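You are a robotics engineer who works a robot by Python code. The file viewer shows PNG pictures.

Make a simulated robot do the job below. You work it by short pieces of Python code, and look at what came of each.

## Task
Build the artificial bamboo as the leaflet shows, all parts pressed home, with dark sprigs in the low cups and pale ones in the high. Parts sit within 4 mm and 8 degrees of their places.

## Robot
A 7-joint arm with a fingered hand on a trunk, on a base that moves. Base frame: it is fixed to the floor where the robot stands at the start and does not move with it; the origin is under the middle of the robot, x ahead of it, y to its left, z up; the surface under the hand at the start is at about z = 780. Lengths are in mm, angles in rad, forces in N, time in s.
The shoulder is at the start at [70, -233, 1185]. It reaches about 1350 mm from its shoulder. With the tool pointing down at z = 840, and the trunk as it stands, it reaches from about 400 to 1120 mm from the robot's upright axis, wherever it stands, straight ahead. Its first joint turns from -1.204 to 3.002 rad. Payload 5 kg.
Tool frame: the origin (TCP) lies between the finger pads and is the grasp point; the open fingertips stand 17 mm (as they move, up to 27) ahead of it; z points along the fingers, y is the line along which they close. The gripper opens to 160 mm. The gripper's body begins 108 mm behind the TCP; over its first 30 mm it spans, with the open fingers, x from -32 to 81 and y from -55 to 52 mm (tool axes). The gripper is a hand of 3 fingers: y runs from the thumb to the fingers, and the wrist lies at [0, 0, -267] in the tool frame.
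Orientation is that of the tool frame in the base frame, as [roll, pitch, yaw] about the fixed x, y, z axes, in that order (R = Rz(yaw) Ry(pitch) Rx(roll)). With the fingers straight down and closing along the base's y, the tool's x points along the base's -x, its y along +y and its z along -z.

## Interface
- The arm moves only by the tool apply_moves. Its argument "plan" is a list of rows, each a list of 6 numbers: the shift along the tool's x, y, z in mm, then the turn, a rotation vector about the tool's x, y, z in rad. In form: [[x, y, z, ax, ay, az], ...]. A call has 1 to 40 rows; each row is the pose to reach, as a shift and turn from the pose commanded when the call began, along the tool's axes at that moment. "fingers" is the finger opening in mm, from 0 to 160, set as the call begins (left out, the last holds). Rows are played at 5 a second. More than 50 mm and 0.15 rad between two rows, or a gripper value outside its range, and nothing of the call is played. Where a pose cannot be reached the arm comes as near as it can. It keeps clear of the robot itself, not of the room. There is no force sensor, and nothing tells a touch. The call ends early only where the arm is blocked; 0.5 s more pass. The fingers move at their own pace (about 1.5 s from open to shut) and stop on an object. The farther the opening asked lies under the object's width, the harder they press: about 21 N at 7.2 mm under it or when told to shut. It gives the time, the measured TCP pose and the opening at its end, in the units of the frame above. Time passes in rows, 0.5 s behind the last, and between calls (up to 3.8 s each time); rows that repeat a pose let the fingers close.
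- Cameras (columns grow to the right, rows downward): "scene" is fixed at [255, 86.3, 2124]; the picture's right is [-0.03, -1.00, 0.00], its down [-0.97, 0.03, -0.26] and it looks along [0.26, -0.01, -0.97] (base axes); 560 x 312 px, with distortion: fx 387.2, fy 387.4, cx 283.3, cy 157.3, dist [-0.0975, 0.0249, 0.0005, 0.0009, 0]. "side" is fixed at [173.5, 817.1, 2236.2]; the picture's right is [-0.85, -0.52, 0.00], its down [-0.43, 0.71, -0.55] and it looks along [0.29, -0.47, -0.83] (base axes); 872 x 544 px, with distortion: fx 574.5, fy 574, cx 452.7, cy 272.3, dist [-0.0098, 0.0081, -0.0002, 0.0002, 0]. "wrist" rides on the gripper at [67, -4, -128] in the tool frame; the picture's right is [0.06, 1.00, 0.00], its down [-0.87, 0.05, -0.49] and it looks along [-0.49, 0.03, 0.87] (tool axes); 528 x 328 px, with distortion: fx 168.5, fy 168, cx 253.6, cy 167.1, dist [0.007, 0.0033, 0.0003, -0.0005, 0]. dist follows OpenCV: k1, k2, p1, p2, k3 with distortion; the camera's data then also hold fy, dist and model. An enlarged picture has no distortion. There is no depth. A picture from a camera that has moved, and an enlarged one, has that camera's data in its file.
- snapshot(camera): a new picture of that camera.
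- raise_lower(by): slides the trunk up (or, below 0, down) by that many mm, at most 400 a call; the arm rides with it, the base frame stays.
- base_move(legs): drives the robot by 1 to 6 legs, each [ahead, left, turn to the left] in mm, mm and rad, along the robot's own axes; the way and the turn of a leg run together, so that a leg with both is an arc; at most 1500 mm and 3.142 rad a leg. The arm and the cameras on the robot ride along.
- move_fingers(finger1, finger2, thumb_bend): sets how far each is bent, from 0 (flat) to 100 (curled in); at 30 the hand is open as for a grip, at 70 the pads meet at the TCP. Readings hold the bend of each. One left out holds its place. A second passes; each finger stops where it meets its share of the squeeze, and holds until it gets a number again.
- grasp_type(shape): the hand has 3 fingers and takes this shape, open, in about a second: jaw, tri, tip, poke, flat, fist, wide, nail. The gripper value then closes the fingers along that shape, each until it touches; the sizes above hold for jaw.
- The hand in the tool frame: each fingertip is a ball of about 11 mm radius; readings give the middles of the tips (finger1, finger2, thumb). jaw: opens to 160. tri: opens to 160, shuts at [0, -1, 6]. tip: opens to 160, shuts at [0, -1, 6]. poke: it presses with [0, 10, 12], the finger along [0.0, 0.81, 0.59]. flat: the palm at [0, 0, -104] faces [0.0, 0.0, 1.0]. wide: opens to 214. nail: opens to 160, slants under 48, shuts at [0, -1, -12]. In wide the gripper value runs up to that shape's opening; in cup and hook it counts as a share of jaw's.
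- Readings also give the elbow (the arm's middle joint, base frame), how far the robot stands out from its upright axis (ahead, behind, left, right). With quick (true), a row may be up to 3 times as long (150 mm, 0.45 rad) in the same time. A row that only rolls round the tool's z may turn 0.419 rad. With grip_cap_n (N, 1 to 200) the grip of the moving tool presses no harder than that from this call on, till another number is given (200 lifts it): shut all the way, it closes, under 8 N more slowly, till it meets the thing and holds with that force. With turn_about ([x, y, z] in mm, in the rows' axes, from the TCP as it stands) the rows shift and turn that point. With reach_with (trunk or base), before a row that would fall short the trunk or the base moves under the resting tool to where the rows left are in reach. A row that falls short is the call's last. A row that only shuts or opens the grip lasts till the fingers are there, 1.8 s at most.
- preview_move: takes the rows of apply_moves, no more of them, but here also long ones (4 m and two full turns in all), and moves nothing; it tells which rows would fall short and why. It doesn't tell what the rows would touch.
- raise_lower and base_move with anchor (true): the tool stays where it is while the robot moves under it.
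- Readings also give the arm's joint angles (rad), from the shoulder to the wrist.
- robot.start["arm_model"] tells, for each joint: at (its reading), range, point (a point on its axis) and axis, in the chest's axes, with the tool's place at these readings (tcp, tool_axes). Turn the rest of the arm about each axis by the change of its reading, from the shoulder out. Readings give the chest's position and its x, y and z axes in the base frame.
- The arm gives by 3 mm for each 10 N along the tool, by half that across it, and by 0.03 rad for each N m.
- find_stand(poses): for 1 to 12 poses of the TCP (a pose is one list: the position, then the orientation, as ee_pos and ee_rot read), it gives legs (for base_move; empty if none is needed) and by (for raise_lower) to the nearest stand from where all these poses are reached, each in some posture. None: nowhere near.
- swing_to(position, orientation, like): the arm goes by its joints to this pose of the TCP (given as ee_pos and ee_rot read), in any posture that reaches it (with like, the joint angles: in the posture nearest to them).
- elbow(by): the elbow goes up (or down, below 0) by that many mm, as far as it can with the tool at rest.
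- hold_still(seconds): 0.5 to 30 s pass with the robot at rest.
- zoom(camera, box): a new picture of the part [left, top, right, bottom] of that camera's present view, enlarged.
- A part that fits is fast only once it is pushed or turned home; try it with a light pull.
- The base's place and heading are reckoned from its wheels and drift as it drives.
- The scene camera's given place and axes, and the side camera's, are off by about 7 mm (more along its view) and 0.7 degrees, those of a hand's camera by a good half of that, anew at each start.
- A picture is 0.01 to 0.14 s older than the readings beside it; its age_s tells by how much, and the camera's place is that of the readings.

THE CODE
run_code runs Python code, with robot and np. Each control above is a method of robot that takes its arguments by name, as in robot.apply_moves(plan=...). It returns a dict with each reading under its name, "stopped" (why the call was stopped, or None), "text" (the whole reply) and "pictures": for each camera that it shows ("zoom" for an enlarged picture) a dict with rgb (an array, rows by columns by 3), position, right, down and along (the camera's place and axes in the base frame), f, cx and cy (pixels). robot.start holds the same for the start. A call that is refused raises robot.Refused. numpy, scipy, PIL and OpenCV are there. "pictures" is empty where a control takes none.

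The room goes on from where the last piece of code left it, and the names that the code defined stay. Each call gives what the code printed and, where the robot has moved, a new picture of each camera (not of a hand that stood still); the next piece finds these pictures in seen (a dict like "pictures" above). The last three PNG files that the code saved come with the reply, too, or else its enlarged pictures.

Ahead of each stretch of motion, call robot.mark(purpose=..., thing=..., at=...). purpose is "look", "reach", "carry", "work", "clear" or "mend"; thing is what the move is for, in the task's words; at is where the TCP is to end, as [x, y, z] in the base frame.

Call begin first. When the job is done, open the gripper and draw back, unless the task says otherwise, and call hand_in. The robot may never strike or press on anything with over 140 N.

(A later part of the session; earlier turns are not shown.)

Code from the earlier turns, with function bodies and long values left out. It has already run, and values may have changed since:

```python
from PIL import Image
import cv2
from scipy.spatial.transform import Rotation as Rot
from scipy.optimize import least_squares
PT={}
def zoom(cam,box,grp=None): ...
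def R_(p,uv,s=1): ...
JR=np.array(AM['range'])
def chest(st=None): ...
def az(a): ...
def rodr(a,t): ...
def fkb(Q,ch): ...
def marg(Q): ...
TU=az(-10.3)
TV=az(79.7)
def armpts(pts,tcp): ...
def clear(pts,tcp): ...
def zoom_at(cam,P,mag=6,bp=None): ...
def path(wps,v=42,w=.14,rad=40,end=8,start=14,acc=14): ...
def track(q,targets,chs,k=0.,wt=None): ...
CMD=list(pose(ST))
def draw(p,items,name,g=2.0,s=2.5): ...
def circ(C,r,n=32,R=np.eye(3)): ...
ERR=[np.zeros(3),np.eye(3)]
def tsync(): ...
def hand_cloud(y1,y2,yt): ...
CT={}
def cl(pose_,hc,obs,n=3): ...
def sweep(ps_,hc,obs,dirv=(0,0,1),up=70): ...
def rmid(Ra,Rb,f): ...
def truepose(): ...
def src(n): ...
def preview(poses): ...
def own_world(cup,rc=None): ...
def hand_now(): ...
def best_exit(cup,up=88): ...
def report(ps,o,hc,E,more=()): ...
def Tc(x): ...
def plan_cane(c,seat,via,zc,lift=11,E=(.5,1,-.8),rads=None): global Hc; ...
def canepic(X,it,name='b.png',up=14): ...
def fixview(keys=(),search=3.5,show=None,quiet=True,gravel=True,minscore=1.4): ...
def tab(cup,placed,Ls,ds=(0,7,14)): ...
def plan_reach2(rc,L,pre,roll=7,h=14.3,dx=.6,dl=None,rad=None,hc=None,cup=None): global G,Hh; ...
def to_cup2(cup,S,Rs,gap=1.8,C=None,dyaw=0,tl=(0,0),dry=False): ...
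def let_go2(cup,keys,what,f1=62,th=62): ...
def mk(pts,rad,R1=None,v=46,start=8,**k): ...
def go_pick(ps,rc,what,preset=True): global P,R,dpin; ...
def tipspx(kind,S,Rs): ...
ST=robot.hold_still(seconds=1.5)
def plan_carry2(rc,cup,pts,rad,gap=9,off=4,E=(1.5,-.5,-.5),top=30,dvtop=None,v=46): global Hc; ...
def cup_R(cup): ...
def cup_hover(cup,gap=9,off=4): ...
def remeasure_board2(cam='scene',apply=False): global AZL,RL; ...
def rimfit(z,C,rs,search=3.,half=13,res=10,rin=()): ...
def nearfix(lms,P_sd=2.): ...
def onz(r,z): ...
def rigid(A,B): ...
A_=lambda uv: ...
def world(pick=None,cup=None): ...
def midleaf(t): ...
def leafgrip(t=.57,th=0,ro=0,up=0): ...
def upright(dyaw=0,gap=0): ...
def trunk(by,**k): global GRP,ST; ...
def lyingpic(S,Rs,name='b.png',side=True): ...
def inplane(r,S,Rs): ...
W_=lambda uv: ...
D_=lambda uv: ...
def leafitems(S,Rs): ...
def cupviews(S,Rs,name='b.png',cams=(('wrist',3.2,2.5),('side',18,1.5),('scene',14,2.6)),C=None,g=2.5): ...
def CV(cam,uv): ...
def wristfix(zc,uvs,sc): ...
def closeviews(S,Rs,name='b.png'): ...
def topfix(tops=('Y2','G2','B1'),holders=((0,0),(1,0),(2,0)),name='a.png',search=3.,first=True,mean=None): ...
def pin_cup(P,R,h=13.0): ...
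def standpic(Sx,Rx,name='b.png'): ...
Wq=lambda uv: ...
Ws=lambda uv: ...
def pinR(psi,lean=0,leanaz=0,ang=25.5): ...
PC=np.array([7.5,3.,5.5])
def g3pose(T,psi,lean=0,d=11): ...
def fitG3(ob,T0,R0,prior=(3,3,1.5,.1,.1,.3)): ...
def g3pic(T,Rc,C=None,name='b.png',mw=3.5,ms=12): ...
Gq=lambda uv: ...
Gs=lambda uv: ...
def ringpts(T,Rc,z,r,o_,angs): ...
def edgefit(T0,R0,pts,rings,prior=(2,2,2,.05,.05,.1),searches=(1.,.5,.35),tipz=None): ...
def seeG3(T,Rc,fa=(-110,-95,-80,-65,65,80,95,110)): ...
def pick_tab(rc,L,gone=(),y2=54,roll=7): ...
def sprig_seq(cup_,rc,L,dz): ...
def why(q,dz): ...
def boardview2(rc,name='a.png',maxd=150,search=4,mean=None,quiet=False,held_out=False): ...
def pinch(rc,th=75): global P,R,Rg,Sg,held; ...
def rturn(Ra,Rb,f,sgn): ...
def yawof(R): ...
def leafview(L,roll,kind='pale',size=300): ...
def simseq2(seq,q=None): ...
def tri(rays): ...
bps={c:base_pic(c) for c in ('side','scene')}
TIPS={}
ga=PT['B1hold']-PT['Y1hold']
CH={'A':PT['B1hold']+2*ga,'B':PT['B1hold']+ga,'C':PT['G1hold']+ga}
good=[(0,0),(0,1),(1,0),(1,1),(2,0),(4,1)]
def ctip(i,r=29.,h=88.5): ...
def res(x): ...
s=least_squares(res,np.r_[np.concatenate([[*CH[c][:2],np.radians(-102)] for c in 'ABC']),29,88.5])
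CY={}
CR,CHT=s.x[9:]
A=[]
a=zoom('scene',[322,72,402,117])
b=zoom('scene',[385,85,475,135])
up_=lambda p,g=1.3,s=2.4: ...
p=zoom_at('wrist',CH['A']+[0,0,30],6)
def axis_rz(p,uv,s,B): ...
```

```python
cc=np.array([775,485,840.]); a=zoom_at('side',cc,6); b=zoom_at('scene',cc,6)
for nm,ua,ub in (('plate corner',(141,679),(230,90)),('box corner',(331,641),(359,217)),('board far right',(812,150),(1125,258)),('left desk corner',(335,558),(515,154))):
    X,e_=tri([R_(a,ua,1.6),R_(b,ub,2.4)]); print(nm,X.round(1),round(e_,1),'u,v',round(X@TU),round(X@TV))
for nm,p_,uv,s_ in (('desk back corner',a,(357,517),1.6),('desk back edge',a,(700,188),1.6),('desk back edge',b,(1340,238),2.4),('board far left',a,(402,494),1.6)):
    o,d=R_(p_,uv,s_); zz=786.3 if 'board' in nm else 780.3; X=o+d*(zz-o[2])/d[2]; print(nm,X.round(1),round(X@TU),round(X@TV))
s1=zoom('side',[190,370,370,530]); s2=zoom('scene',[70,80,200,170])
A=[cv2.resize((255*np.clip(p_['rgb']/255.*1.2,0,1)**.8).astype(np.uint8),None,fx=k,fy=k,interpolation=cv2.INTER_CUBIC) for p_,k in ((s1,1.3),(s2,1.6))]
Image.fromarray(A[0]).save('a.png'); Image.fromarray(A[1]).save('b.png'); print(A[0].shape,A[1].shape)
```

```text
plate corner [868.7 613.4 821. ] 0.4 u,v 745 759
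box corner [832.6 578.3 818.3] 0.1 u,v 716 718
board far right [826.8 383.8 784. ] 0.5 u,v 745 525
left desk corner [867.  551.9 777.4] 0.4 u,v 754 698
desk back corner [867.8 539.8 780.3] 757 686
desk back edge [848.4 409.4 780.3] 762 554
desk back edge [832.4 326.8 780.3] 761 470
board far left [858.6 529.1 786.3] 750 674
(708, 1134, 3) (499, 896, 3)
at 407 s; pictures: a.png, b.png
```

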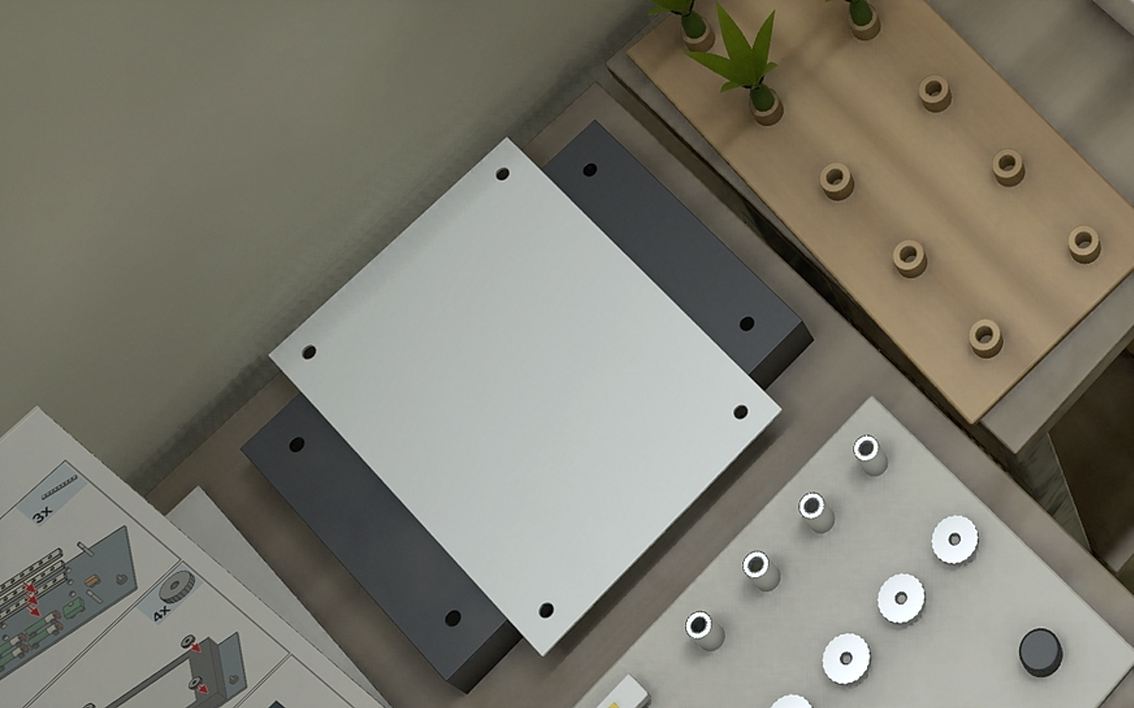

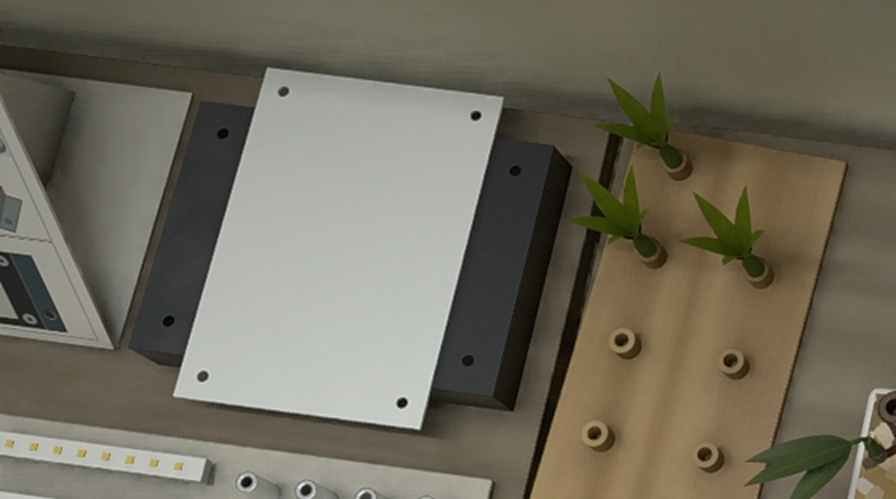

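```python
def crown_cloud(leafonly=False):
    P=[];r=[]
    if not leafonly:
        for z_,rr in ((-10,4),(-5,4),(3,6.2),(8,6.2),(13,6),(18,4.8),(23,3.3)): P.append([0,0,z_]); r.append(rr)
    for i in range(5):
        T=ctip(i,CR,CHT); e_=np.r_[T[:2],0]/CR; w=np.cross([0,0,1.],e_)
        for t in np.linspace(.08,1,12):
            c=e_*(1+(CR-1)*(.75*t+.25*t*t))+[0,0,25+(CHT-25)*t]; hw=max(0,7.6*np.sin(np.pi*t**.8)-1)
            for s_ in ((-1,0,1) if hw>2 else (0,)): P.append(c+s_*hw*w); r.append(1.2)
    return np.array(P),np.array(r)
CC=crown_cloud(); CCL=crown_cloud(True)
def crown_at(B,yaw,leafonly=False):
    Q,r=CCL if leafonly else CC; return B+Q@rodr([0,0,1],np.radians(yaw)).T,r
PCR=np.array([7.5,4.3,5.]); ANG=28.5
def cR(la,L):
    """tool axes for the diagonal pinch; the wrist leans by L toward azimuth la, the pinch line lies across it"""
    y=az(la-90-ANG); z=np.array([0,0,-1.]); R0=np.array([np.cross(y,z),y,z]).T
    return rodr(az(la+90),np.radians(L))@R0
def cpose(B,la,L,h=10): R=cR(la,L); return np.array(B)+[0,0,h]-R@PCR,R
R_t=cR(124,15); print('pinch az',yawof(np.c_[R_t@[15,27.6,0],R_t[:,1:]]),'level',(R_t@[15,27.6,0])[2].round(2),'wrist az',np.degrees(np.arctan2(-R_t[1,2],-R_t[0,2])))
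BOX=(np.array([TU*u_+TV*v_+[0,0,815] for u_ in np.arange(570,717,6) for v_ in (722,728,736,744)]),np.full(25*4,4.))
ON={'A','B','C'}; CROWNED={}
def cworld(own=None,top=None,on=None):
    o={'box':BOX}
    for c in (ON if on is None else on): o['crown'+c]=crown_at(CH[c],CY[c],c==own)
    w=world(None,None)
    for k in w:
        if isinstance(k,str): o[k]=w[k]
    for k in CROWNED: o['top'+k]=crown_at(CT[k],-100.6,k==top)
    return o
for c,on in (('C','ABC'),('B','AB'),('A','A')):
    print(c)
    for la in range(-180,180,15):
        row=[]
        for L in (12,20):
            g=cpose(CH[c],la,L); o={k:v for k,v in cworld(c,None,on).items() if k[:3] in('box','cro')}
            a_=[x for x in sweep(g,hand_cloud(48,52,-40),o,up=105) if x[0]!='board'][0]; b_=[x for x in cl(g,hand_cloud(18,52,-9.5),o,4) if x[0]!='board'][0]
            W=g[0]+g[1]@[0,0,-267]; row.append((L,a_,b_,round(762-W@TU-50)))
        if min(min(x[1][1],x[2][1]) for x in row)>-1: print(' ',la,row)
```

```text
pinch az 34.022330858985775 level -0.0 wrist az 124.0
C
  -105 [(12, ('crownC', 4.0, 'tht'), ('crownC', 4.3, 'f1'), 56), (20, ('crownC', 3.6, 'tht'), ('crownC', 3.0, 'f1'), 59)]
  -90 [(12, ('crownC', 5.6, 'tht'), ('crownC', 1.0, 'f1'), 43), (20, ('crownC', 5.5, 'tht'), ('crownC', 5.1, 'f1'), 36)]
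  -75 [(12, ('crownC', 4.9, 'f1t'), ('crownC', 3.3, 'f1'), 30), (20, ('crownC', 4.8, 'f1t'), ('crownC', 5.2, 'f2'), 15)]
  -60 [(12, ('crownC', 4.4, 'f1t'), ('crownC', 7.8, 'th'), 20), (20, ('crownC', 3.8, 'f2'), ('crownC', 3.8, 'f2'), -4)]
  75 [(12, ('crownC', 4.0, 'f1t'), ('crownC', 5.5, 'f1'), 62), (20, ('crownC', 4.0, 'f1t'), ('crownC', 4.1, 'f2'), 59)]
  90 [(12, ('crownC', 5.7, 'f1t'), ('crownC', 6.9, 'f2'), 76), (20, ('crownC', 4.5, 'f2'), ('crownC', 4.5, 'f2'), 82)]
  105 [(12, ('crownC', 4.8, 'tht'), ('crownC', 6.7, 'f1'), 88), (20, ('crownC', 4.4, 'tht'), ('crownC', 3.7, 'f1'), 104)]
  120 [(12, ('crownA', 4.0, 'f1'), ('crownC', 1.7, 'f1'), 99), (20, ('crownC', 4.1, 'tht'), ('crownC', 3.6, 'f1'), 122)]
B
  -180 [(12, ('crownB', 4.2, 'tht'), ('crownB', 5.1, 'f1'), 105), (20, ('crownB', 3.8, 'tht'), ('crownB', 3.1, 'f1'), 142)]
  -165 [(12, ('crownB', 5.1, 'tht'), ('crownB', 1.2, 'f1'), 99), (20, ('crownB', 4.9, 'tht'), ('crownB', 4.5, 'f1'), 133)]
  -150 [(12, ('crownB', 5.4, 'f1t'), ('crownB', 2.7, 'f1'), 91), (20, ('crownB', 5.3, 'f1t'), ('crownB', 5.8, 'f2'), 118)]
  -135 [(12, ('crownB', 4.1, 'f1t'), ('crownB', 7.8, 'th'), 79), (20, ('crownB', 3.7, 'f2'), ('crownB', 3.7, 'f2'), 100)]
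  -120 [(12, ('crownA', 5.2, 'tht'), ('crownB', 6.5, 'f2'), 66), (20, ('crownA', 4.6, 'tht'), ('crownB', 5.8, 'f1'), 79)]
  -30 [(12, ('crownB', 3.9, 'tht'), ('crownA', 1.6, 'th'), 4), (20, ('crownB', 3.6, 'tht'), ('crownA', 1.9, 'th'), -31)]
  30 [(12, ('crownB', 5.3, 'tht'), ('crownB', 7.0, 'f2'), 21), (20, ('shelf', 4.7, 'cam'), ('crownA', -0.4, 'f1'), -7)]
A
  -165 [(12, ('crownA', 5.0, 'tht'), ('crownA', 1.2, 'f1'), 33), (20, ('crownA', 4.8, 'tht'), ('crownA', 4.3, 'f1'), 66)]
  -150 [(12, ('crownA', 5.5, 'f1t'), ('crownA', 2.5, 'f1'), 24), (20, ('crownA', 5.4, 'f1t'), ('crownA', 5.9, 'f2'), 52)]
at 407 s; pictures: none, as the robot has not moved
```

```python
for top,las in (('Y2',(-90,-78,-66,-54,-42)),('B1',(118,130,142,154)),('G3',(-90,-76,-62))):
    for la in las:
        for L in (14,18):
            g=cpose(CT[top],la,L); o={k:v for k,v in cworld(None,None,'').items() if k!=top}
            a_=sweep((g[0]-[0,0,4],g[1]),hand_cloud(18,52,-9.5),o,up=42)[:2]; o['own']=crown_at(CT[top],-100.6,True)
            b_=sweep((g[0]-[0,0,8],g[1]),hand_cloud(50,54,-42),o,up=112)[:2]
            print(top,la,L,a_,b_)
```

```text
Y2 -90 14 [('Y2l', 0.0, 'f2t'), ('Y2h', 4.1, 'th')] [('Y2l', -3.5, 'f2t'), ('Y2h', 1.1, 'th')]
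Y2 -90 18 [('Y2h', 2.6, 'th'), ('Y2l', 3.0, 'f2t')] [('Y2l', -0.8, 'f2t'), ('Y2h', 0.5, 'th')]
Y2 -78 14 [('Y2l', 1.9, 'f2t'), ('Y2h', 9.8, 'th')] [('Y2l', -0.6, 'f2t'), ('own', 6.3, 'f1')]
Y2 -78 18 [('Y2l', 4.6, 'f2t'), ('Y2h', 8.4, 'th')] [('Y2l', 1.8, 'f2t'), ('own', 3.9, 'f2')]
Y2 -66 14 [('Y2l', 9.0, 'f2t'), ('Y2h', 13.1, 'tht')] [('own', 3.8, 'f2'), ('Y2l', 6.4, 'f2t')]
Y2 -66 18 [('Y2l', 11.7, 'f2t'), ('Y2h', 13.0, 'tht')] [('own', 1.4, 'f2'), ('Y2l', 8.9, 'f2t')]
Y2 -54 14 [('G2h', 15.2, 'th'), ('Y2h', 15.9, 'tht')] [('own', 1.6, 'f2'), ('G2h', 6.2, 'th')]
Y2 -54 18 [('Y2h', 15.9, 'tht'), ('G2h', 16.8, 'th')] [('own', 0.2, 'f2'), ('G2h', 7.2, 'th')]
Y2 -42 14 [('G2h', 5.6, 'th'), ('G3h', 7.5, 'th')] [('G2h', -6.7, 'th'), ('G3h', -6.5, 'th')]
Y2 -42 18 [('G2h', 6.3, 'th'), ('G3h', 12.1, 'th')] [('G2h', -5.7, 'th'), ('G3h', -5.6, 'th')]
B1 118 14 [('B1h', 3.8, 'f2t'), ('G2l', 16.4, 'th')] [('own', 4.8, 'f1'), ('B1h', 5.1, 'f2t')]
B1 118 18 [('B1h', 4.5, 'f2t'), ('G2l', 18.4, 'th')] [('B1h', 5.4, 'f2t'), ('own', 5.5, 'f1')]
B1 130 14 [('G2l', 5.3, 'th'), ('G3l', 6.3, 'palm')] [('G2l', -3.7, 'th'), ('own', 4.6, 'f1')]
B1 130 18 [('G2l', 7.8, 'th'), ('G3l', 13.9, 'palm')] [('G2l', -2.6, 'th'), ('own', 6.5, 'f2')]
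B1 142 14 [('G2l', -6.8, 'th'), ('G3l', -5.8, 'palm')] [('G2l', -13.8, 'th'), ('G3l', -5.6, 'palm')]
B1 142 18 [('G2l', -3.7, 'th'), ('G3l', 1.3, 'palm')] [('G2l', -13.6, 'th'), ('G3l', -2.5, 'th')]
B1 154 14 [('G3l', -18.2, 'palm'), ('G2l', -11.8, 'th')] [('G3l', -17.7, 'palm'), ('G2l', -13.5, 'th')]
B1 154 18 [('G3l', -11.6, 'palm'), ('G2l', -10.3, 'th')] [('G3l', -11.8, 'palm'), ('G2l', -11.8, 'th')]
G3 -90 14 [('G3l', -0.3, 'f2t'), ('G3h', 3.9, 'th')] [('G3l', -3.9, 'f2t'), ('G3h', 1.1, 'th')]
G3 -90 18 [('G3h', 2.4, 'th'), ('G3l', 2.6, 'f2t')] [('G3l', -1.2, 'f2t'), ('G3h', 0.5, 'th')]
G3 -76 14 [('G3l', 2.7, 'f2t'), ('G3h', 10.4, 'tht')] [('G3l', 0.8, 'f2t'), ('own', 6.9, 'f1')]
G3 -76 18 [('G3l', 5.3, 'f2t'), ('G3h', 9.2, 'th')] [('G3l', 2.9, 'f2t'), ('own', 3.3, 'f2')]
G3 -62 14 [('G3l', 11.1, 'f2t'), ('G3h', 13.9, 'tht')] [('own', 2.8, 'f2'), ('G3l', 9.1, 'f2t')]
G3 -62 18 [('G3l', 13.5, 'f2t'), ('G3h', 13.9, 'tht')] [('own', 0.6, 'f2'), ('G3l', 11.3, 'f2t')]
at 407 s; pictures: none, as the robot has not moved
```

```python
def crown_seq(dz,dzG=0,L=16):
    s=[('exit',(CMD[0]+[0,0,85],CMD[1]),0)]
    for c,top,la,lp,dzp in (('C','Y2',-68,-66,dz),('B','B1',-145,145,dz),('A','G3',-150,-76,dzG)):
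        g=cpose(CH[c],la,L); p=cpose(CT[top],lp,L)
        s+=[(c+' over',(g[0]+[0,0,110],g[1]),dz),(c+' pick',g,dz),(c+' up',(g[0]+[-30,-20,200],g[1]),dzp),(top+' over',(p[0]+[0,0,40],p[1]),dzp),(top+' put',p,dzp),(top+' exit',(p[0]+[0,0,105],p[1]),dzp)]
    return s
for dz in (0,-100,-170):
    print('dz',dz); simseq2(crown_seq(dz))
```

```text
dz 0
  exit 0 marg 0.25 [-0.03  2.   -0.52  1.79 -1.21  0.66 -1.26] clr (50, 15, array([ 695.,  171., 1471.])) err 0.0
  C over 0 marg 0.0 [-1.15  2.15  0.21  1.71 -0.4   0.34 -0.44] clr (20, 18, array([ 777.,  378., 1185.])) err 0.0
  C pick 0 marg 0.0 [-1.15  2.07  0.2   1.69 -0.4   0.32 -0.52] clr (11, 18, array([ 780.,  344., 1178.])) err 105.1
  C up 0 marg 0.0 [-0.85  2.07  0.08  1.85 -0.54  0.35 -0.47] clr (17, 18, array([ 774.,  342., 1167.])) err 0.0
  Y2 over 0 marg 0.42 [-0.08  2.11 -1.02  1.81 -0.38  0.6  -0.95] clr (55, 13, array([ 500.,   63., 1539.])) err 0.0
  Y2 put 0 marg 0.47 [-0.11  2.05 -1.    1.78 -0.38  0.57 -0.96] clr (54, 22, array([ 567.,   60., 1167.])) err 0.0
  Y2 exit 0 marg 0.35 [-0.04  2.21 -1.03  1.84 -0.38  0.67 -0.94] clr (45, 14, array([ 527.,   63., 1549.])) err 0.0
  B over 0 marg 0.17 [ 0.27  1.06 -0.4   1.83 -1.29 -0.53  0.54] clr (63, 13, array([ 498.,   87., 1580.])) err 0.0
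  B pick 0 marg 0.24 [ 0.2   0.98 -0.45  1.68 -1.09 -0.58  0.33] clr (72, 15, array([ 717.,  414., 1225.])) err 0.0
  B up 0 marg 0.07 [ 0.26  1.18 -0.33  1.99 -1.4  -0.43  0.7 ] clr (79, 15, array([ 709.,  408., 1190.])) err 0.0
  B1 over 0 marg 0.1 [-0.21  1.85 -0.47  2.27 -0.85 -0.47  2.07] clr (89, 7, array([ 374.,   54., 1614.])) err 0.0
  B1 put 0 marg 0.26 [-0.26  1.76 -0.44  2.23 -0.87 -0.53  2.02] clr (90, 7, array([ 373.,   56., 1629.])) err 0.0
  B1 exit 0 marg 0.18 [-0.13  1.99 -0.51  2.33 -0.83 -0.37  2.12] clr (93, 7, array([ 375.,   64., 1658.])) err 0.0
  A over 0 marg 0.0 [-1.15  2.45  0.    1.77 -0.07 -0.06  1.24] clr (15, 22, array([ 803.,  478., 1044.])) err 0.2
  A pick 0 marg 0.0 [-1.15  2.37 -0.08  1.75  0.05 -0.06  1.14] clr (-5, 22, array([ 819.,  452., 1061.])) err 117.1
  A up 0 marg 0.0 [-0.94  2.55 -0.23  1.92  0.06 -0.04  1.29] clr (-2, 22, array([ 811.,  422., 1052.])) err 0.0
  G3 over 0 marg 0.0 [-0.6   2.56 -1.05  2.01  0.48  0.56 -0.32] clr (56, 22, array([ 753.,  427., 1150.])) err 0.0
  G3 put 0 marg 0.02 [-0.65  2.51 -1.    1.99  0.47  0.51 -0.33] clr (120, 15, array([ 559.,  134., 1513.])) err 0.0
  G3 exit 0 marg 0.0 [-0.34  2.56 -1.03  2.03  0.21  0.67 -0.39] clr (107, 15, array([ 552.,  145., 1587.])) err 0.0
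dz -100
  exit 0 marg 0.25 [-0.03  2.   -0.52  1.79 -1.21  0.66 -1.26] clr (50, 15, array([ 695.,  171., 1471.])) err 0.0
  C over -100 marg 0.19 [-0.96  2.    0.33  1.79 -0.73  0.34 -0.52] clr (20, 18, array([ 777.,  378., 1185.])) err 0.0
  C pick -100 marg 0.0 [-1.15  2.24  0.09  1.7  -0.24  0.36 -0.36] clr (19, 15, array([ 763.,  371., 1204.])) err 0.0
  C up -100 marg 0.11 [-0.6   2.23 -0.16  1.93 -0.43  0.46 -0.38] clr (26, 18, array([ 771.,  374., 1115.])) err 0.0
  Y2 over -100 marg 0.28 [-0.07  2.29 -1.04  1.85 -0.31  0.72 -0.9 ] clr (58, 18, array([ 728.,  321., 1283.])) err 0.0
  Y2 put -100 marg 0.3 [-0.1   2.23 -1.03  1.84 -0.3   0.68 -0.9 ] clr (54, 22, array([ 567.,   60., 1167.])) err 0.0
  Y2 exit -100 marg 0.19 [-0.04  2.38 -1.05  1.87 -0.32  0.81 -0.9 ] clr (64, 14, array([ 517.,   77., 1540.])) err 0.0
  B over -100 marg 0.19 [-0.96  2.06  0.33  2.   -0.59 -0.14  0.97] clr (79, 22, array([ 740.,  491., 1044.])) err 0.0
  B pick -100 marg 0.0 [-1.15  2.36  0.06  1.89 -0.13 -0.16  1.1 ] clr (79, 22, array([ 740.,  491., 1007.])) err 0.0
  B up -100 marg 0.11 [-0.63  2.35 -0.15  2.13 -0.28 -0.03  1.11] clr (85, 22, array([734., 487., 974.])) err 0.0
  B1 over -100 marg 0.15 [-0.33  2.3  -0.54  2.36 -0.49 -0.29  2.18] clr (121, 22, array([ 692.,  454., 1135.])) err 0.0
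  B1 put -100 marg 0.16 [-0.41  2.24 -0.5   2.33 -0.48 -0.35  2.17] clr (169, 7, array([ 436.,  187., 1726.])) err 0.0
  B1 exit -100 marg 0.12 [-0.2   2.41 -0.58  2.4  -0.49 -0.17  2.19] clr (196, 7, array([ 415.,  199., 1760.])) err 0.0
  A over -100 marg 0.15 [-0.93  2.38  0.01  1.87 -0.23 -0.    1.2 ] clr (15, 22, array([ 803.,  478., 1044.])) err 0.0
  A pick -100 marg 0.0 [-1.15  2.56 -0.13  1.77  0.08 -0.05  1.32] clr (11, 22, array([807., 472., 948.])) err 16.4
  A up 0 marg 0.0 [-0.91  2.35 -0.04  1.92 -0.2  -0.05  1.17] clr (0, 22, array([ 810.,  430., 1050.])) err 0.0
  G3 over 0 marg 0.11 [-0.38  2.46 -0.97  2.02  0.15  0.58 -0.42] clr (56, 22, array([ 753.,  427., 1150.])) err 0.0
  G3 put 0 marg 0.13 [-0.43  2.4  -0.94  2.    0.14  0.53 -0.43] clr (122, 14, array([ 541.,  156., 1568.])) err 0.0
  G3 exit 0 marg 0.02 [-0.31  2.55 -1.01  2.03  0.16  0.67 -0.41] clr (108, 15, array([ 553.,  146., 1587.])) err 0.0
dz -170
  exit 0 marg 0.25 [-0.03  2.   -0.52  1.79 -1.21  0.66 -1.26] clr (50, 15, array([ 695.,  171., 1471.])) err 0.0
  C over -170 marg 0.16 [-0.78  2.    0.27  1.84 -0.82  0.39 -0.51] clr (20, 18, array([ 777.,  378., 1185.])) err 0.0
  C pick -170 marg 0.11 [-1.05  2.04  0.32  1.76 -0.63  0.33 -0.51] clr (20, 18, array([ 777.,  378., 1148.])) err 0.0
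  C up -170 marg 0.22 [-0.47  1.92  0.17  1.92 -1.03  0.43 -0.54] clr (26, 18, array([ 771.,  374., 1115.])) err 0.0
  Y2 over -170 marg 0.2 [ 0.45  2.16 -0.98  1.82 -1.04  0.68 -1.18] clr (58, 18, array([ 728.,  321., 1283.])) err 0.0
  Y2 put -170 marg 0.42 [ 0.46  2.12 -1.03  1.82 -1.    0.63 -1.17] clr (54, 22, array([ 567.,   60., 1167.])) err 0.0
  Y2 exit -170 marg 0.34 [ 0.43  2.23 -0.91  1.81 -1.1   0.76 -1.21] clr (64, 14, array([ 518.,   67., 1521.])) err 0.0
  B over -170 marg 0.04 [ 0.66  1.26 -0.66  2.   -1.43 -0.31  0.82] clr (79, 22, array([ 740.,  491., 1044.])) err 0.0
  B pick -170 marg 0.1 [ 0.52  1.22 -0.71  1.91 -1.23 -0.4   0.69] clr (77, 15, array([ 714.,  428., 1160.])) err 0.0
  B up -170 marg 0.0 [ 0.92  1.39 -0.82  2.11 -1.46 -0.16  0.91] clr (84, 15, array([ 707.,  428., 1201.])) err 0.0
  B1 over -170 marg 0.02 [ 0.83  1.79 -0.9   2.38 -1.45 -0.22  2.13] clr (121, 22, array([ 692.,  454., 1135.])) err 0.0
  B1 put -170 marg 0.05 [ 0.79  1.77 -0.97  2.37 -1.37 -0.3   2.12] clr (202, 7, array([ 280.,   15., 1435.])) err 0.0
  B1 exit -170 marg 0.01 [ 0.64  1.87 -0.61  2.4  -1.45 -0.08  2.14] clr (193, 9, array([ 294.,   69., 1489.])) err 0.0
  A over -170 marg 0.0 [ 0.87  1.25 -0.87  1.85 -1.38 -0.29  0.81] clr (15, 22, array([ 803.,  478., 1044.])) err 0.0
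  A pick -170 marg 0.15 [ 0.74  1.21 -0.93  1.77 -1.19 -0.36  0.7 ] clr (15, 22, array([ 803.,  478., 1007.])) err 0.0
  A up 0 marg 0.27 [ 0.72  1.29 -0.9   1.86 -1.2  -0.33  0.75] clr (21, 22, array([797., 474., 974.])) err 0.0
  G3 over 0 marg 0.32 [ 0.56  2.02 -1.    1.98 -0.99  0.46 -0.79] clr (56, 22, array([ 753.,  427., 1150.])) err 0.0
  G3 put 0 marg 0.49 [ 0.56  1.98 -1.06  1.97 -0.94  0.41 -0.79] clr (92, 13, array([ 477.,  109., 1575.])) err 0.0
  G3 exit 0 marg 0.4 [ 0.57  2.07 -0.91  1.99 -1.07  0.54 -0.79] clr (91, 13, array([ 471.,  113., 1610.])) err 0.0
at 407 s; pictures: none, as the robot has not moved
```

```python
def ik_many(X,ch_,n=160,seed=0,it=40):
    rng=np.random.default_rng(seed); Q=JR[:,0]+(JR[:,1]-JR[:,0])*rng.uniform(.1,.9,(n,7)); P_,R_t=X
    for _ in range(it):
        p,r,pts,axs=fkb(Q,ch_); e=np.concatenate([(P_-p)/1000,.3*Rot.from_matrix(R_t@r.transpose(0,2,1)).as_rotvec()],1)
        J=np.concatenate([np.cross(axs,p[:,None]-pts).transpose(0,2,1)/1000,.3*axs.transpose(0,2,1)],1)
        dq=np.einsum('nji,nj->ni',J,np.linalg.solve(J@J.transpose(0,2,1)+1e-4*np.eye(6),e[...,None])[...,0])
        Q=np.clip(Q+dq*np.minimum(1,.5/np.maximum(np.abs(dq).max(1),1e-9))[:,None],JR[:,0]+.005,JR[:,1]-.005)
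    p,r,pts,axs=fkb(Q,ch_); ok=(np.linalg.norm(P_-p,axis=1)<.5)&(Rot.from_matrix(R_t@r.transpose(0,2,1)).magnitude()<.005)
    return Q[ok],pts[ok],p[ok]
ch0=chest(ST)
poses={'C-68':cpose(CH['C'],-68,14),'C-100':cpose(CH['C'],-100,16),'C100':cpose(CH['C'],100,16),'C120':cpose(CH['C'],120,16),'B-135':cpose(CH['B'],-135,16),'B-165':cpose(CH['B'],-165,18),'A-150':cpose(CH['A'],-150,16),'A-165':cpose(CH['A'],-165,20),'A-135':cpose(CH['A'],-137,22),'Y2':cpose(CT['Y2'],-62,16),'B1':cpose(CT['B1'],124,18),'B1r':cpose(CT['B1'],-62,16),'G3':cpose(CT['G3'],-62,16),'G3l':cpose(CT['G3'],126,16)}
for nm,X in poses.items():
    print(nm)
    for dz in (0,-80,-160,-240):
        Q,pts,p=ik_many(X,(ch0[0]+[0,0,dz],ch0[1]),n=300)
        if len(Q)==0: print('  ',dz,'none'); continue
        m=marg(Q); c=clear(pts,p[0]); ok=c>5; m2=np.where(ok,m,-1); i=m2.argmax(); print('  ',dz,'best',m[i].round(2),Q[i].round(2),'clr',round(c[i]),'elbow',pts[i,3].round(),'q1 range',Q[m>.1,0].min().round(2) if (m>.1).any() else None,Q[m>.1,0].max().round(2) if (m>.1).any() else None)
```

```text
C-68
   0 best 0.64 [ 1.23  1.17 -1.93  1.53 -0.82  0.13 -0.74] clr 8 elbow [ 518.  164. 1438.] q1 range 0.35 1.55
   -80 best 0.54 [ 1.43  1.24 -2.02  1.64 -0.9   0.14 -0.69] clr 10 elbow [ 505.  142. 1406.] q1 range 0.48 1.72
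   -160 best 0.45 [ 1.59  1.29 -2.05  1.73 -1.02  0.16 -0.66] clr 11 elbow [ 486.  123. 1360.] q1 range -1.05 1.87
   -240 best 0.35 [1.86 0.07 2.2  1.8  1.12 0.21 0.27] clr 18 elbow [ 650.  678. 1431.] q1 range -1.01 2.04
C-100
   0 best 0.77 [ 1.09  1.25 -1.78  1.61 -0.7   0.02 -0.23] clr 44 elbow [ 478.  129. 1429.] q1 range 0.12 1.56
   -80 best 0.67 [ 1.28  1.33 -1.87  1.72 -0.79  0.02 -0.18] clr 44 elbow [ 463.  108. 1394.] q1 range 0.16 1.72
   -160 best 0.56 [ 1.55  1.38 -2.01  1.81 -0.89  0.05 -0.13] clr 46 elbow [ 446.   92. 1354.] q1 range -1.05 1.89
   -240 best 0.44 [ 1.78  1.42 -2.1   1.88 -1.03  0.09 -0.09] clr 50 elbow [ 427.   79. 1299.] q1 range -0.99 2.06
C100
   0 best 0.22 [ 1.48 -0.18  2.33  1.71  0.54 -0.1  -2.33] clr 83 elbow [ 607.  820. 1460.] q1 range 0.01 1.48
   -80 best 0.18 [ 1.59 -0.22  2.28  1.82  0.6  -0.08 -2.39] clr 84 elbow [ 602.  839. 1438.] q1 range 1.53 1.59
   -160 best 0.16 [ 1.71 -0.24  2.26  1.92  0.63 -0.03 -2.47] clr 85 elbow [ 595.  845. 1428.] q1 range 1.68 1.71
   -240 best 0.21 [ 1.91 -0.19  2.34  2.    0.53  0.07 -2.59] clr 85 elbow [ 587.  817. 1456.] q1 range 1.77 1.91
C120
   0 best 0.42 [ 1.35  1.04 -2.11  1.71 -0.99 -0.45  2.58] clr 79 elbow [ 567.  220. 1446.] q1 range -0.03 1.46
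   -80 best 0.36 [ 1.53  1.09 -2.19  1.83 -1.09 -0.41  2.65] clr 82 elbow [ 560.  202. 1420.] q1 range -0.01 1.6
   -160 best 0.28 [ 1.74  1.12 -2.28  1.92 -1.18 -0.35  2.7 ] clr 87 elbow [ 550.  188. 1394.] q1 range 1.42 1.74
   -240 best 0.19 [-0.96  2.21  0.35  2.02 -0.98 -0.17  2.81] clr 92 elbow [ 561.  243. 1462.] q1 range -1.04 1.87
B-135
   0 best 0.81 [ 1.07  1.19 -1.75  1.7  -0.66 -0.26  0.46] clr 75 elbow [ 500.  153. 1411.] q1 range 0.1 1.52
   -80 best 0.7 [ 1.24  1.25 -1.81  1.82 -0.77 -0.25  0.53] clr 75 elbow [ 490.  134. 1376.] q1 range 0.15 1.71
   -160 best 0.59 [ 1.44  1.3  -1.89  1.91 -0.88 -0.21  0.6 ] clr 75 elbow [ 480.  119. 1338.] q1 range -1.05 1.87
   -240 best 0.5 [ 1.74  1.33 -2.07  1.98 -0.97 -0.15  0.67] clr 75 elbow [ 470.  109. 1303.] q1 range -0.95 2.03
B-165
   0 best 0.75 [ 0.91  1.18 -1.55  1.77 -0.72 -0.5   0.96] clr 91 elbow [ 484.  149. 1381.] q1 range 0.03 1.54
   -80 best 0.63 [ 1.11  1.24 -1.67  1.88 -0.82 -0.48  1.07] clr 91 elbow [ 486.  134. 1355.] q1 range 0.09 1.7
   -160 best 0.54 [ 1.39  1.29 -1.85  1.98 -0.93 -0.43  1.18] clr 91 elbow [ 485.  124. 1329.] q1 range -1.04 1.84
   -240 best 0.43 [ 1.68  1.31 -2.    2.05 -1.04 -0.35  1.26] clr 91 elbow [ 478.  116. 1296.] q1 range -0.99 2.02
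A-150
   0 best 0.79 [ 1.12  1.14 -1.78  1.59 -0.68 -0.26  0.69] clr 15 elbow [ 521.  176. 1410.] q1 range 0.18 1.54
   -80 best 0.69 [ 1.29  1.2  -1.84  1.7  -0.78 -0.25  0.76] clr 15 elbow [ 514.  156. 1377.] q1 range 0.24 1.69
   -160 best 0.58 [ 1.47  1.24 -1.91  1.79 -0.89 -0.22  0.82] clr 15 elbow [ 504.  140. 1340.] q1 range -1.05 1.83
   -240 best 0.49 [ 1.72  1.27 -2.05  1.85 -0.98 -0.16  0.88] clr 15 elbow [ 495.  131. 1306.] q1 range -1.01 1.99
A-165
   0 best 0.83 [ 1.06  1.15 -1.72  1.64 -0.64 -0.41  0.93] clr 29 elbow [ 510.  167. 1400.] q1 range 0.11 1.53
   -80 best 0.72 [ 1.25  1.21 -1.82  1.76 -0.74 -0.4   1.02] clr 29 elbow [ 506.  149. 1371.] q1 range 0.19 1.68
   -160 best 0.62 [ 1.47  1.26 -1.93  1.85 -0.85 -0.36  1.1 ] clr 29 elbow [ 499.  136. 1339.] q1 range -1.05 1.84
   -240 best 0.49 [ 1.67  1.29 -2.    1.92 -0.97 -0.31  1.16] clr 29 elbow [ 488.  125. 1297.] q1 range -1.04 2.0
A-135
   0 best 0.89 [ 0.98  1.19 -1.63  1.59 -0.57 -0.19  0.37] clr 17 elbow [ 491.  150. 1395.] q1 range 0.12 1.53
   -80 best 0.81 [ 1.18  1.26 -1.74  1.71 -0.66 -0.19  0.45] clr 17 elbow [ 485.  131. 1367.] q1 range 0.16 1.68
   -160 best 0.71 [ 1.38  1.31 -1.83  1.8  -0.76 -0.16  0.52] clr 17 elbow [ 474.  115. 1330.] q1 range -1.04 1.83
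   -240 best 0.6 [ 1.64  1.34 -1.97  1.87 -0.87 -0.12  0.58] clr 17 elbow [ 463.  104. 1289.] q1 range -0.97 1.99
Y2
   0 best 0.64 [ 0.35  1.93 -1.14  1.75 -0.8   0.48 -1.2 ] clr 52 elbow [ 274.   32. 1693.] q1 range -1.03 2.79
   -80 best 0.6 [ 2.21  0.65  1.96  1.8   0.85  0.56 -0.48] clr 53 elbow [ 577.  330. 1697.] q1 range -0.76 2.78
   -160 best 0.62 [ 2.35  0.59  1.87  1.83  0.84  0.67 -0.48] clr 53 elbow [ 548.  349. 1679.] q1 range -0.44 2.77
   -240 best 0.54 [ 2.42  0.51  1.77  1.83  0.91  0.77 -0.44] clr 53 elbow [ 525.  376. 1643.] q1 range -0.09 2.81
B1
   0 best 0.3 [-0.69  1.71  0.07  2.22 -1.13 -0.56  2.52] clr 88 elbow [ 395.   60. 1571.] q1 range -1.0 1.76
   -80 best 0.21 [-0.2   1.75 -0.26  2.3  -1.25 -0.45  2.57] clr 111 elbow [ 369.   52. 1534.] q1 range -0.68 2.14
   -160 best 0.15 [ 0.01  1.85 -0.34  2.36 -1.31 -0.3   2.61] clr 135 elbow [ 347.   55. 1515.] q1 range -0.44 2.3
   -240 best 0.12 [ 1.67 -0.19  1.54  2.4   1.32 -0.14  2.77] clr 223 elbow [ 613.  813. 1353.] q1 range -0.04 2.58
B1r
   0 best 0.56 [-0.19  1.76 -0.48  1.95 -0.82  0.22 -0.85] clr 93 elbow [ 365.   50. 1614.] q1 range -1.04 2.08
   -80 best 0.49 [ 0.18  1.8  -0.68  2.02 -0.96  0.27 -0.83] clr 123 elbow [ 328.   38. 1563.] q1 range -0.63 2.4
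   -160 best 0.44 [ 0.2   1.92 -0.63  2.07 -0.97  0.38 -0.79] clr 140 elbow [ 307.   48. 1548.] q1 range -0.45 2.65
   -240 best 0.42 [ 0.26  2.02 -0.58  2.09 -1.02  0.5  -0.77] clr 142 elbow [ 280.   59. 1517.] q1 range -0.22 2.84
G3
   0 best 0.56 [ 0.31  2.   -0.9   1.96 -0.89  0.47 -1.  ] clr 92 elbow [ 268.   47. 1739.] q1 range -0.55 2.82
   -80 best 0.53 [ 2.27  0.4   1.92  1.98  0.92  0.57 -0.39] clr 119 elbow [ 577.  457. 1768.] q1 range -0.22 2.82
   -160 best 0.52 [ 2.42  0.34  1.87  1.99  0.89  0.71 -0.38] clr 119 elbow [ 527.  468. 1753.] q1 range 0.05 2.83
   -240 best 0.49 [ 2.48  0.27  1.78  1.96  0.98  0.83 -0.31] clr 119 elbow [ 497.  494. 1708.] q1 range 0.16 2.85
G3l
   0 best 0.25 [ 0.73  1.93 -1.11  2.26 -1.18 -0.28  2.21] clr 157 elbow [ 220.   12. 1668.] q1 range -0.36 2.82
   -80 best 0.22 [ 0.66  2.03 -0.91  2.29 -1.23 -0.14  2.23] clr 180 elbow [ 196.   25. 1643.] q1 range -0.11 2.73
   -160 best 0.22 [ 0.59  2.14 -0.74  2.3  -1.25  0.02  2.23] clr 190 elbow [ 170.   47. 1623.] q1 range 0.24 2.83
   -240 best 0.24 [2.08 0.01 1.45 2.28 1.16 0.2  2.53] clr 190 elbow [ 591.  684. 1570.] q1 range 0.34 2.79
at 407 s; pictures: none, as the robot has not moved
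```

```python
for la in (-80,-72,-64):
    for L in (10,14):
        g=cpose(CH['C'],la,L); o={k:v for k,v in cworld('C',None,'ABC').items() if k[:3] in('box','cro')}
        Q,pts,p=ik_many(g,ch0,n=200); m=marg(Q); c=clear(pts,p[0]); sel=m>.4
        print(la,L,'arm clr',c[sel].min().round(),c[sel].max().round(),'down',[x for x in sweep(g,hand_cloud(52,70,-44),o,up=105) if x[0]!='board'][:2],'shut',[x for x in cl(g,hand_cloud(18,70,-9.5),o,4) if x[0]!='board'][:1])
        g=cpose(CT['Y2'],la+2.4,L); o={k:v for k,v in cworld(None,None,'').items() if k!='Y2'}
        a_=sweep((g[0]-[0,0,4],g[1]),hand_cloud(18,70,-9.5),o,up=42)[:2]; o['own']=crown_at(CT['Y2'],-100.6,True)
        print('     put',a_,'exit',sweep((g[0]-[0,0,8],g[1]),hand_cloud(50,70,-42),o,up=112)[:3])
```

```text
-80 10 arm clr 15.0 26.0 down [('crownC', 8.7, 'f1'), ('shelf', 21.2, 'th')] shut [('crownC', 1.2, 'f1')]
     put [('Y2l', 3.4, 'f2t'), ('Y2h', 10.2, 'tht')] exit [('Y2l', 0.1, 'f2t'), ('own', 4.3, 'f1'), ('Y2h', 14.3, 'th')]
-80 14 arm clr 10.0 23.0 down [('crownC', 9.7, 'f1'), ('shelf', 19.9, 'th')] shut [('crownC', 3.2, 'f1')]
     put [('Y2l', 6.6, 'f2t'), ('Y2h', 10.0, 'th')] exit [('Y2l', 3.1, 'f2t'), ('own', 6.4, 'f1'), ('Y2h', 13.5, 'th')]
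-72 10 arm clr 10.0 21.0 down [('crownC', 8.4, 'f1t'), ('shelf', 20.2, 'th')] shut [('crownC', 3.0, 'f1')]
     put [('Y2l', 9.9, 'f2t'), ('Y2h', 12.2, 'tht')] exit [('own', 6.0, 'f1'), ('Y2l', 7.9, 'f2t'), ('G2h', 20.4, 'tht')]
-72 14 arm clr 2.0 15.0 down [('crownC', 8.3, 'f1t'), ('shelf', 18.5, 'th')] shut [('crownC', 6.0, 'f1')]
     put [('Y2h', 12.2, 'tht'), ('Y2l', 12.4, 'f2t')] exit [('own', 6.3, 'f1t'), ('Y2l', 9.9, 'f2t'), ('shelf', 19.2, 'th')]
-64 10 arm clr 5.0 15.0 down [('crownC', 7.9, 'f1t'), ('crownA', 15.6, 'th')] shut [('crownC', 5.9, 'f1')]
     put [('Y2h', 14.2, 'tht'), ('Y2l', 17.9, 'f2t')] exit [('own', 6.0, 'f1t'), ('G2h', 13.2, 'th'), ('G3h', 13.4, 'th')]
-64 14 arm clr -4.0 8.0 down [('crownC', 7.9, 'f1t'), ('crownA', 16.3, 'th')] shut [('crownC', 8.2, 'th')]
     put [('Y2h', 14.1, 'tht'), ('Y2l', 19.9, 'f2t')] exit [('own', 4.6, 'f2'), ('G2h', 14.1, 'tht'), ('G3h', 14.2, 'tht')]
at 407 s; pictures: none, as the robot has not moved
```

```python
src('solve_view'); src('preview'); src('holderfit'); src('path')
PCR=np.array([7.6,4.3,3.6]); ANG=31.
for j,c in enumerate('ABC'): CH[c]=np.r_[(CH[c][:2]+s.x[3*j:3*j+2])/2,802.3]
c='C'; LA,LL=-70,11; G=cpose(CH[c],LA,LL,9.5)
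tsync(); print(ERR[0])
d0,dv=best_exit('G3h'); print(d0,dv)
o=own_world('G3h'); P,R=truepose()
for op in (hand_now(),hand_cloud(53,53,-53)): print([cl((P+d0+(dv+[0,0,88]-d0)*f,R),op,o,2) for f in (0,.15,.3,.6,1)])
```

```text
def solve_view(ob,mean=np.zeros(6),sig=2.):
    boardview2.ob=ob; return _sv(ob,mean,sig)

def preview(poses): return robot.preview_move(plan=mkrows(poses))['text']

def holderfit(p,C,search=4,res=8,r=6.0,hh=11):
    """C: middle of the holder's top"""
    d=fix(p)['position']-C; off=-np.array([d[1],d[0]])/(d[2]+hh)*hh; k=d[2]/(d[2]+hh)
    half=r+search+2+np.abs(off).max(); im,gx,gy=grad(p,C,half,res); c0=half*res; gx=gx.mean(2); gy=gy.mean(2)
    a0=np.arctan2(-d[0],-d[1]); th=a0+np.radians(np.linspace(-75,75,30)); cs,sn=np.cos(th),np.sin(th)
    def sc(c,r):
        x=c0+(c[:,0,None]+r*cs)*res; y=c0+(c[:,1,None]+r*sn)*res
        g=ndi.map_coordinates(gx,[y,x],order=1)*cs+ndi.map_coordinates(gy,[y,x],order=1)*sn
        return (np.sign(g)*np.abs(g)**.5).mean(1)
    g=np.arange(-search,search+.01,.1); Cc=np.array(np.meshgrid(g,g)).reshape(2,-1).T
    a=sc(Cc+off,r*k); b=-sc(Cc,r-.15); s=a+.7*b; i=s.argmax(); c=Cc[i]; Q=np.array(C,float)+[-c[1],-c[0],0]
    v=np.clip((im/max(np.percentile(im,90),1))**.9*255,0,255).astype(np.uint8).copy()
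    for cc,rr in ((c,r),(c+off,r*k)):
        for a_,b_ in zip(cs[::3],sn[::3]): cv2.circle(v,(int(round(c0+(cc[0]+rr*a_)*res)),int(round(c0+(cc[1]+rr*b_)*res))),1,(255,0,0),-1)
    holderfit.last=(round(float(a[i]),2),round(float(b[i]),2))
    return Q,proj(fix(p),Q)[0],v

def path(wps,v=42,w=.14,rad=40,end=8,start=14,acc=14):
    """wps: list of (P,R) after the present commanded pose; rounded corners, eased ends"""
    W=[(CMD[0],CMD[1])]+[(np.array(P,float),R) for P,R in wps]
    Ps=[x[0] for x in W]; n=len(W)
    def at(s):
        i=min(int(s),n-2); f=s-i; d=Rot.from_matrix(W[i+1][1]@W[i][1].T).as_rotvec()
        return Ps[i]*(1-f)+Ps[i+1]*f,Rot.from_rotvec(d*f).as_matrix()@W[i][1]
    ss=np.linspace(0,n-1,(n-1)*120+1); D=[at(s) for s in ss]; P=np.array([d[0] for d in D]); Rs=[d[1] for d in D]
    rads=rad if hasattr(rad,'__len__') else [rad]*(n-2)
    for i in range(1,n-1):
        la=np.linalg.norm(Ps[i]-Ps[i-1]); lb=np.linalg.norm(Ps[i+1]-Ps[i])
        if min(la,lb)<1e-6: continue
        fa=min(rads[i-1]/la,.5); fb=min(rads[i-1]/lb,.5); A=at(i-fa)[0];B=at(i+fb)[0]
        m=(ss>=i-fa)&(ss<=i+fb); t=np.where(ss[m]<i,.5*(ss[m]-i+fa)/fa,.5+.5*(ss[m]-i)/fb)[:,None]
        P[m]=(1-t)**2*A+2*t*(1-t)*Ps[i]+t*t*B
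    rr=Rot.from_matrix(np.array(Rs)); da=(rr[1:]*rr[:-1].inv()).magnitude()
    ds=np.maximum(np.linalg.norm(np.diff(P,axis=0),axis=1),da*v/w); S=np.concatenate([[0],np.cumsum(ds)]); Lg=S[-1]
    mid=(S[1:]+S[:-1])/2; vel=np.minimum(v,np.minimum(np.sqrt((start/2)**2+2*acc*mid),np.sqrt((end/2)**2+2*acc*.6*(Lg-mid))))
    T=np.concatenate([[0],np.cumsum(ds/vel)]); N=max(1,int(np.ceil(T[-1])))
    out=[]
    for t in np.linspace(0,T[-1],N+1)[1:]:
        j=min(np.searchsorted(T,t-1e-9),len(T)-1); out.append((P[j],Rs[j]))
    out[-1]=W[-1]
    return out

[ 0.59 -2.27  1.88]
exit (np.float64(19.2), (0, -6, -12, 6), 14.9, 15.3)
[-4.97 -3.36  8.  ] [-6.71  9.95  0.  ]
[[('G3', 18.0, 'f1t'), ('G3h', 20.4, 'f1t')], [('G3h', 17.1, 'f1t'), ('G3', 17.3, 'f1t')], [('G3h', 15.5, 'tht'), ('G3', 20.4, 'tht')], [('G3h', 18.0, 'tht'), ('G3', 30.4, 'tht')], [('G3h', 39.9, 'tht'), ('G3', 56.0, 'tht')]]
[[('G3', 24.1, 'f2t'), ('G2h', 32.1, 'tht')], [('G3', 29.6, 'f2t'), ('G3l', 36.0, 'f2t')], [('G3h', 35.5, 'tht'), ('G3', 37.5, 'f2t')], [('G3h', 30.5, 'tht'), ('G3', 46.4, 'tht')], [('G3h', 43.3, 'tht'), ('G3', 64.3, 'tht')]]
at 407 s; pictures: none, as the robot has not moved
```

```python
def armreport(ps,o,q=None,ch_=None,k=0):
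    tr=track(ST['joint angles'] if q is None else q,ps,chest(ST) if ch_ is None else ch_); best={}
    for i,x in enumerate(tr):
        Xa,r=armpts(x[1][None],x[3][None]); Xa=Xa[0]
        for nm,(Q,rq) in o.items():
            d=(np.linalg.norm(Xa[:-3,None]-Q[None],axis=2)-r[:-3,None]-rq[None]).min()
            if nm not in best or d<best[nm][0]: best[nm]=(round(d),i)
    print('arm to things',sorted(best.items(),key=lambda x:x[1])[:3]); return tr
Hh=(G[0]+[0,0,122]-np.array([1,-1,1.]),G[1]); C0=CMD[0].copy()
W=[(C0+d0,CMD[1]),(C0+dv+[0,0,80],CMD[1]),(np.array([660,320,1170.]),rmid(CMD[1],G[1],.6)),(Hh[0]+[-8,-8,70],G[1]),Hh]
ps=path(W,rad=[5,25,70,40],v=46,start=8,end=8,acc=12)
o=cworld('C'); o['G3h']=own_world('G3h')['G3h']
dn=[(G[0]+[0,0,z_],G[1]) for z_ in (90,60,30,0)]
report(ps,o,hand_cloud(53,53,-53),ERR[0],more=dn); tr=armreport(ps+dn,o)
for x in tr[::2]: print(x[0].round(2),x[1][3].round())
print(preview(ps+dn))
```

```text
16 rows [('shelf', (15.1, 'th', 15)), ('G3', (18.9, 'f2t', 0)), ('G3l', (28.0, 'f2t', 0)), ('G3h', (31.6, 'tht', 2)), ('G2h', (32.8, 'tht', 0)), ('crownC', (38.0, 'f1t', 15))]
('arm clearance', 22, 24, 'q end', array([-1.15,  2.35, -0.12,  1.73, -0.  ,  0.24, -0.2 ]), 'marg', 0.0)
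would fall short: row 18, 19, 20 (row 18: joint 1 at its end (1 is at the shoulder); short by 27.0 mm and 0.0 rad; another posture of the arm reaches the last pose; with reach_with the robot looks for a place from which the rows are in reach)
arm to things [('G3h', (117, 19)), ('B1h', (120, 19)), ('G3l', (128, 19))]
[-0.1   1.91 -0.51  1.76 -1.17  0.57 -1.26] [ 359.   67. 1696.]
[-0.04  1.97 -0.53  1.8  -1.19  0.62 -1.24] [ 346.   75. 1734.]
[-0.02  1.93 -0.41  1.87 -1.19  0.55 -1.01] [ 347.   68. 1715.]
[-0.18  1.82 -0.14  1.9  -1.18  0.39 -0.77] [ 372.   62. 1656.]
[-0.62  1.85  0.18  1.89 -1.01  0.31 -0.62] [ 429.   93. 1645.]
[-0.91  1.97  0.31  1.85 -0.8   0.25 -0.47] [ 492.  143. 1645.]
[-1.08  2.03  0.36  1.8  -0.68  0.21 -0.42] [ 530.  176. 1627.]
[-1.15  2.09  0.35  1.76 -0.59  0.22 -0.39] [ 551.  199. 1619.]
[-1.15  2.28  0.08  1.73 -0.26  0.26 -0.25] [ 600.  281. 1651.]
[-1.15  2.23  0.09  1.72 -0.26  0.26 -0.28] [ 589.  259. 1642.]
would fall short: row 18, 19, 20 (row 18: joint 1 at its end (1 is at the shoulder); short by 27.0 mm and 0.0 rad; another posture of the arm reaches the last pose; with reach_with the robot looks for a place from which the rows are in reach)
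fingertips at the last pose, as now bent (base frame): [[720.0, 437.0, 812.0], [698.0, 471.0, 819.0], [777.0, 442.0, 810.0]]
at 407 s; pictures: scene, wrist, side
```

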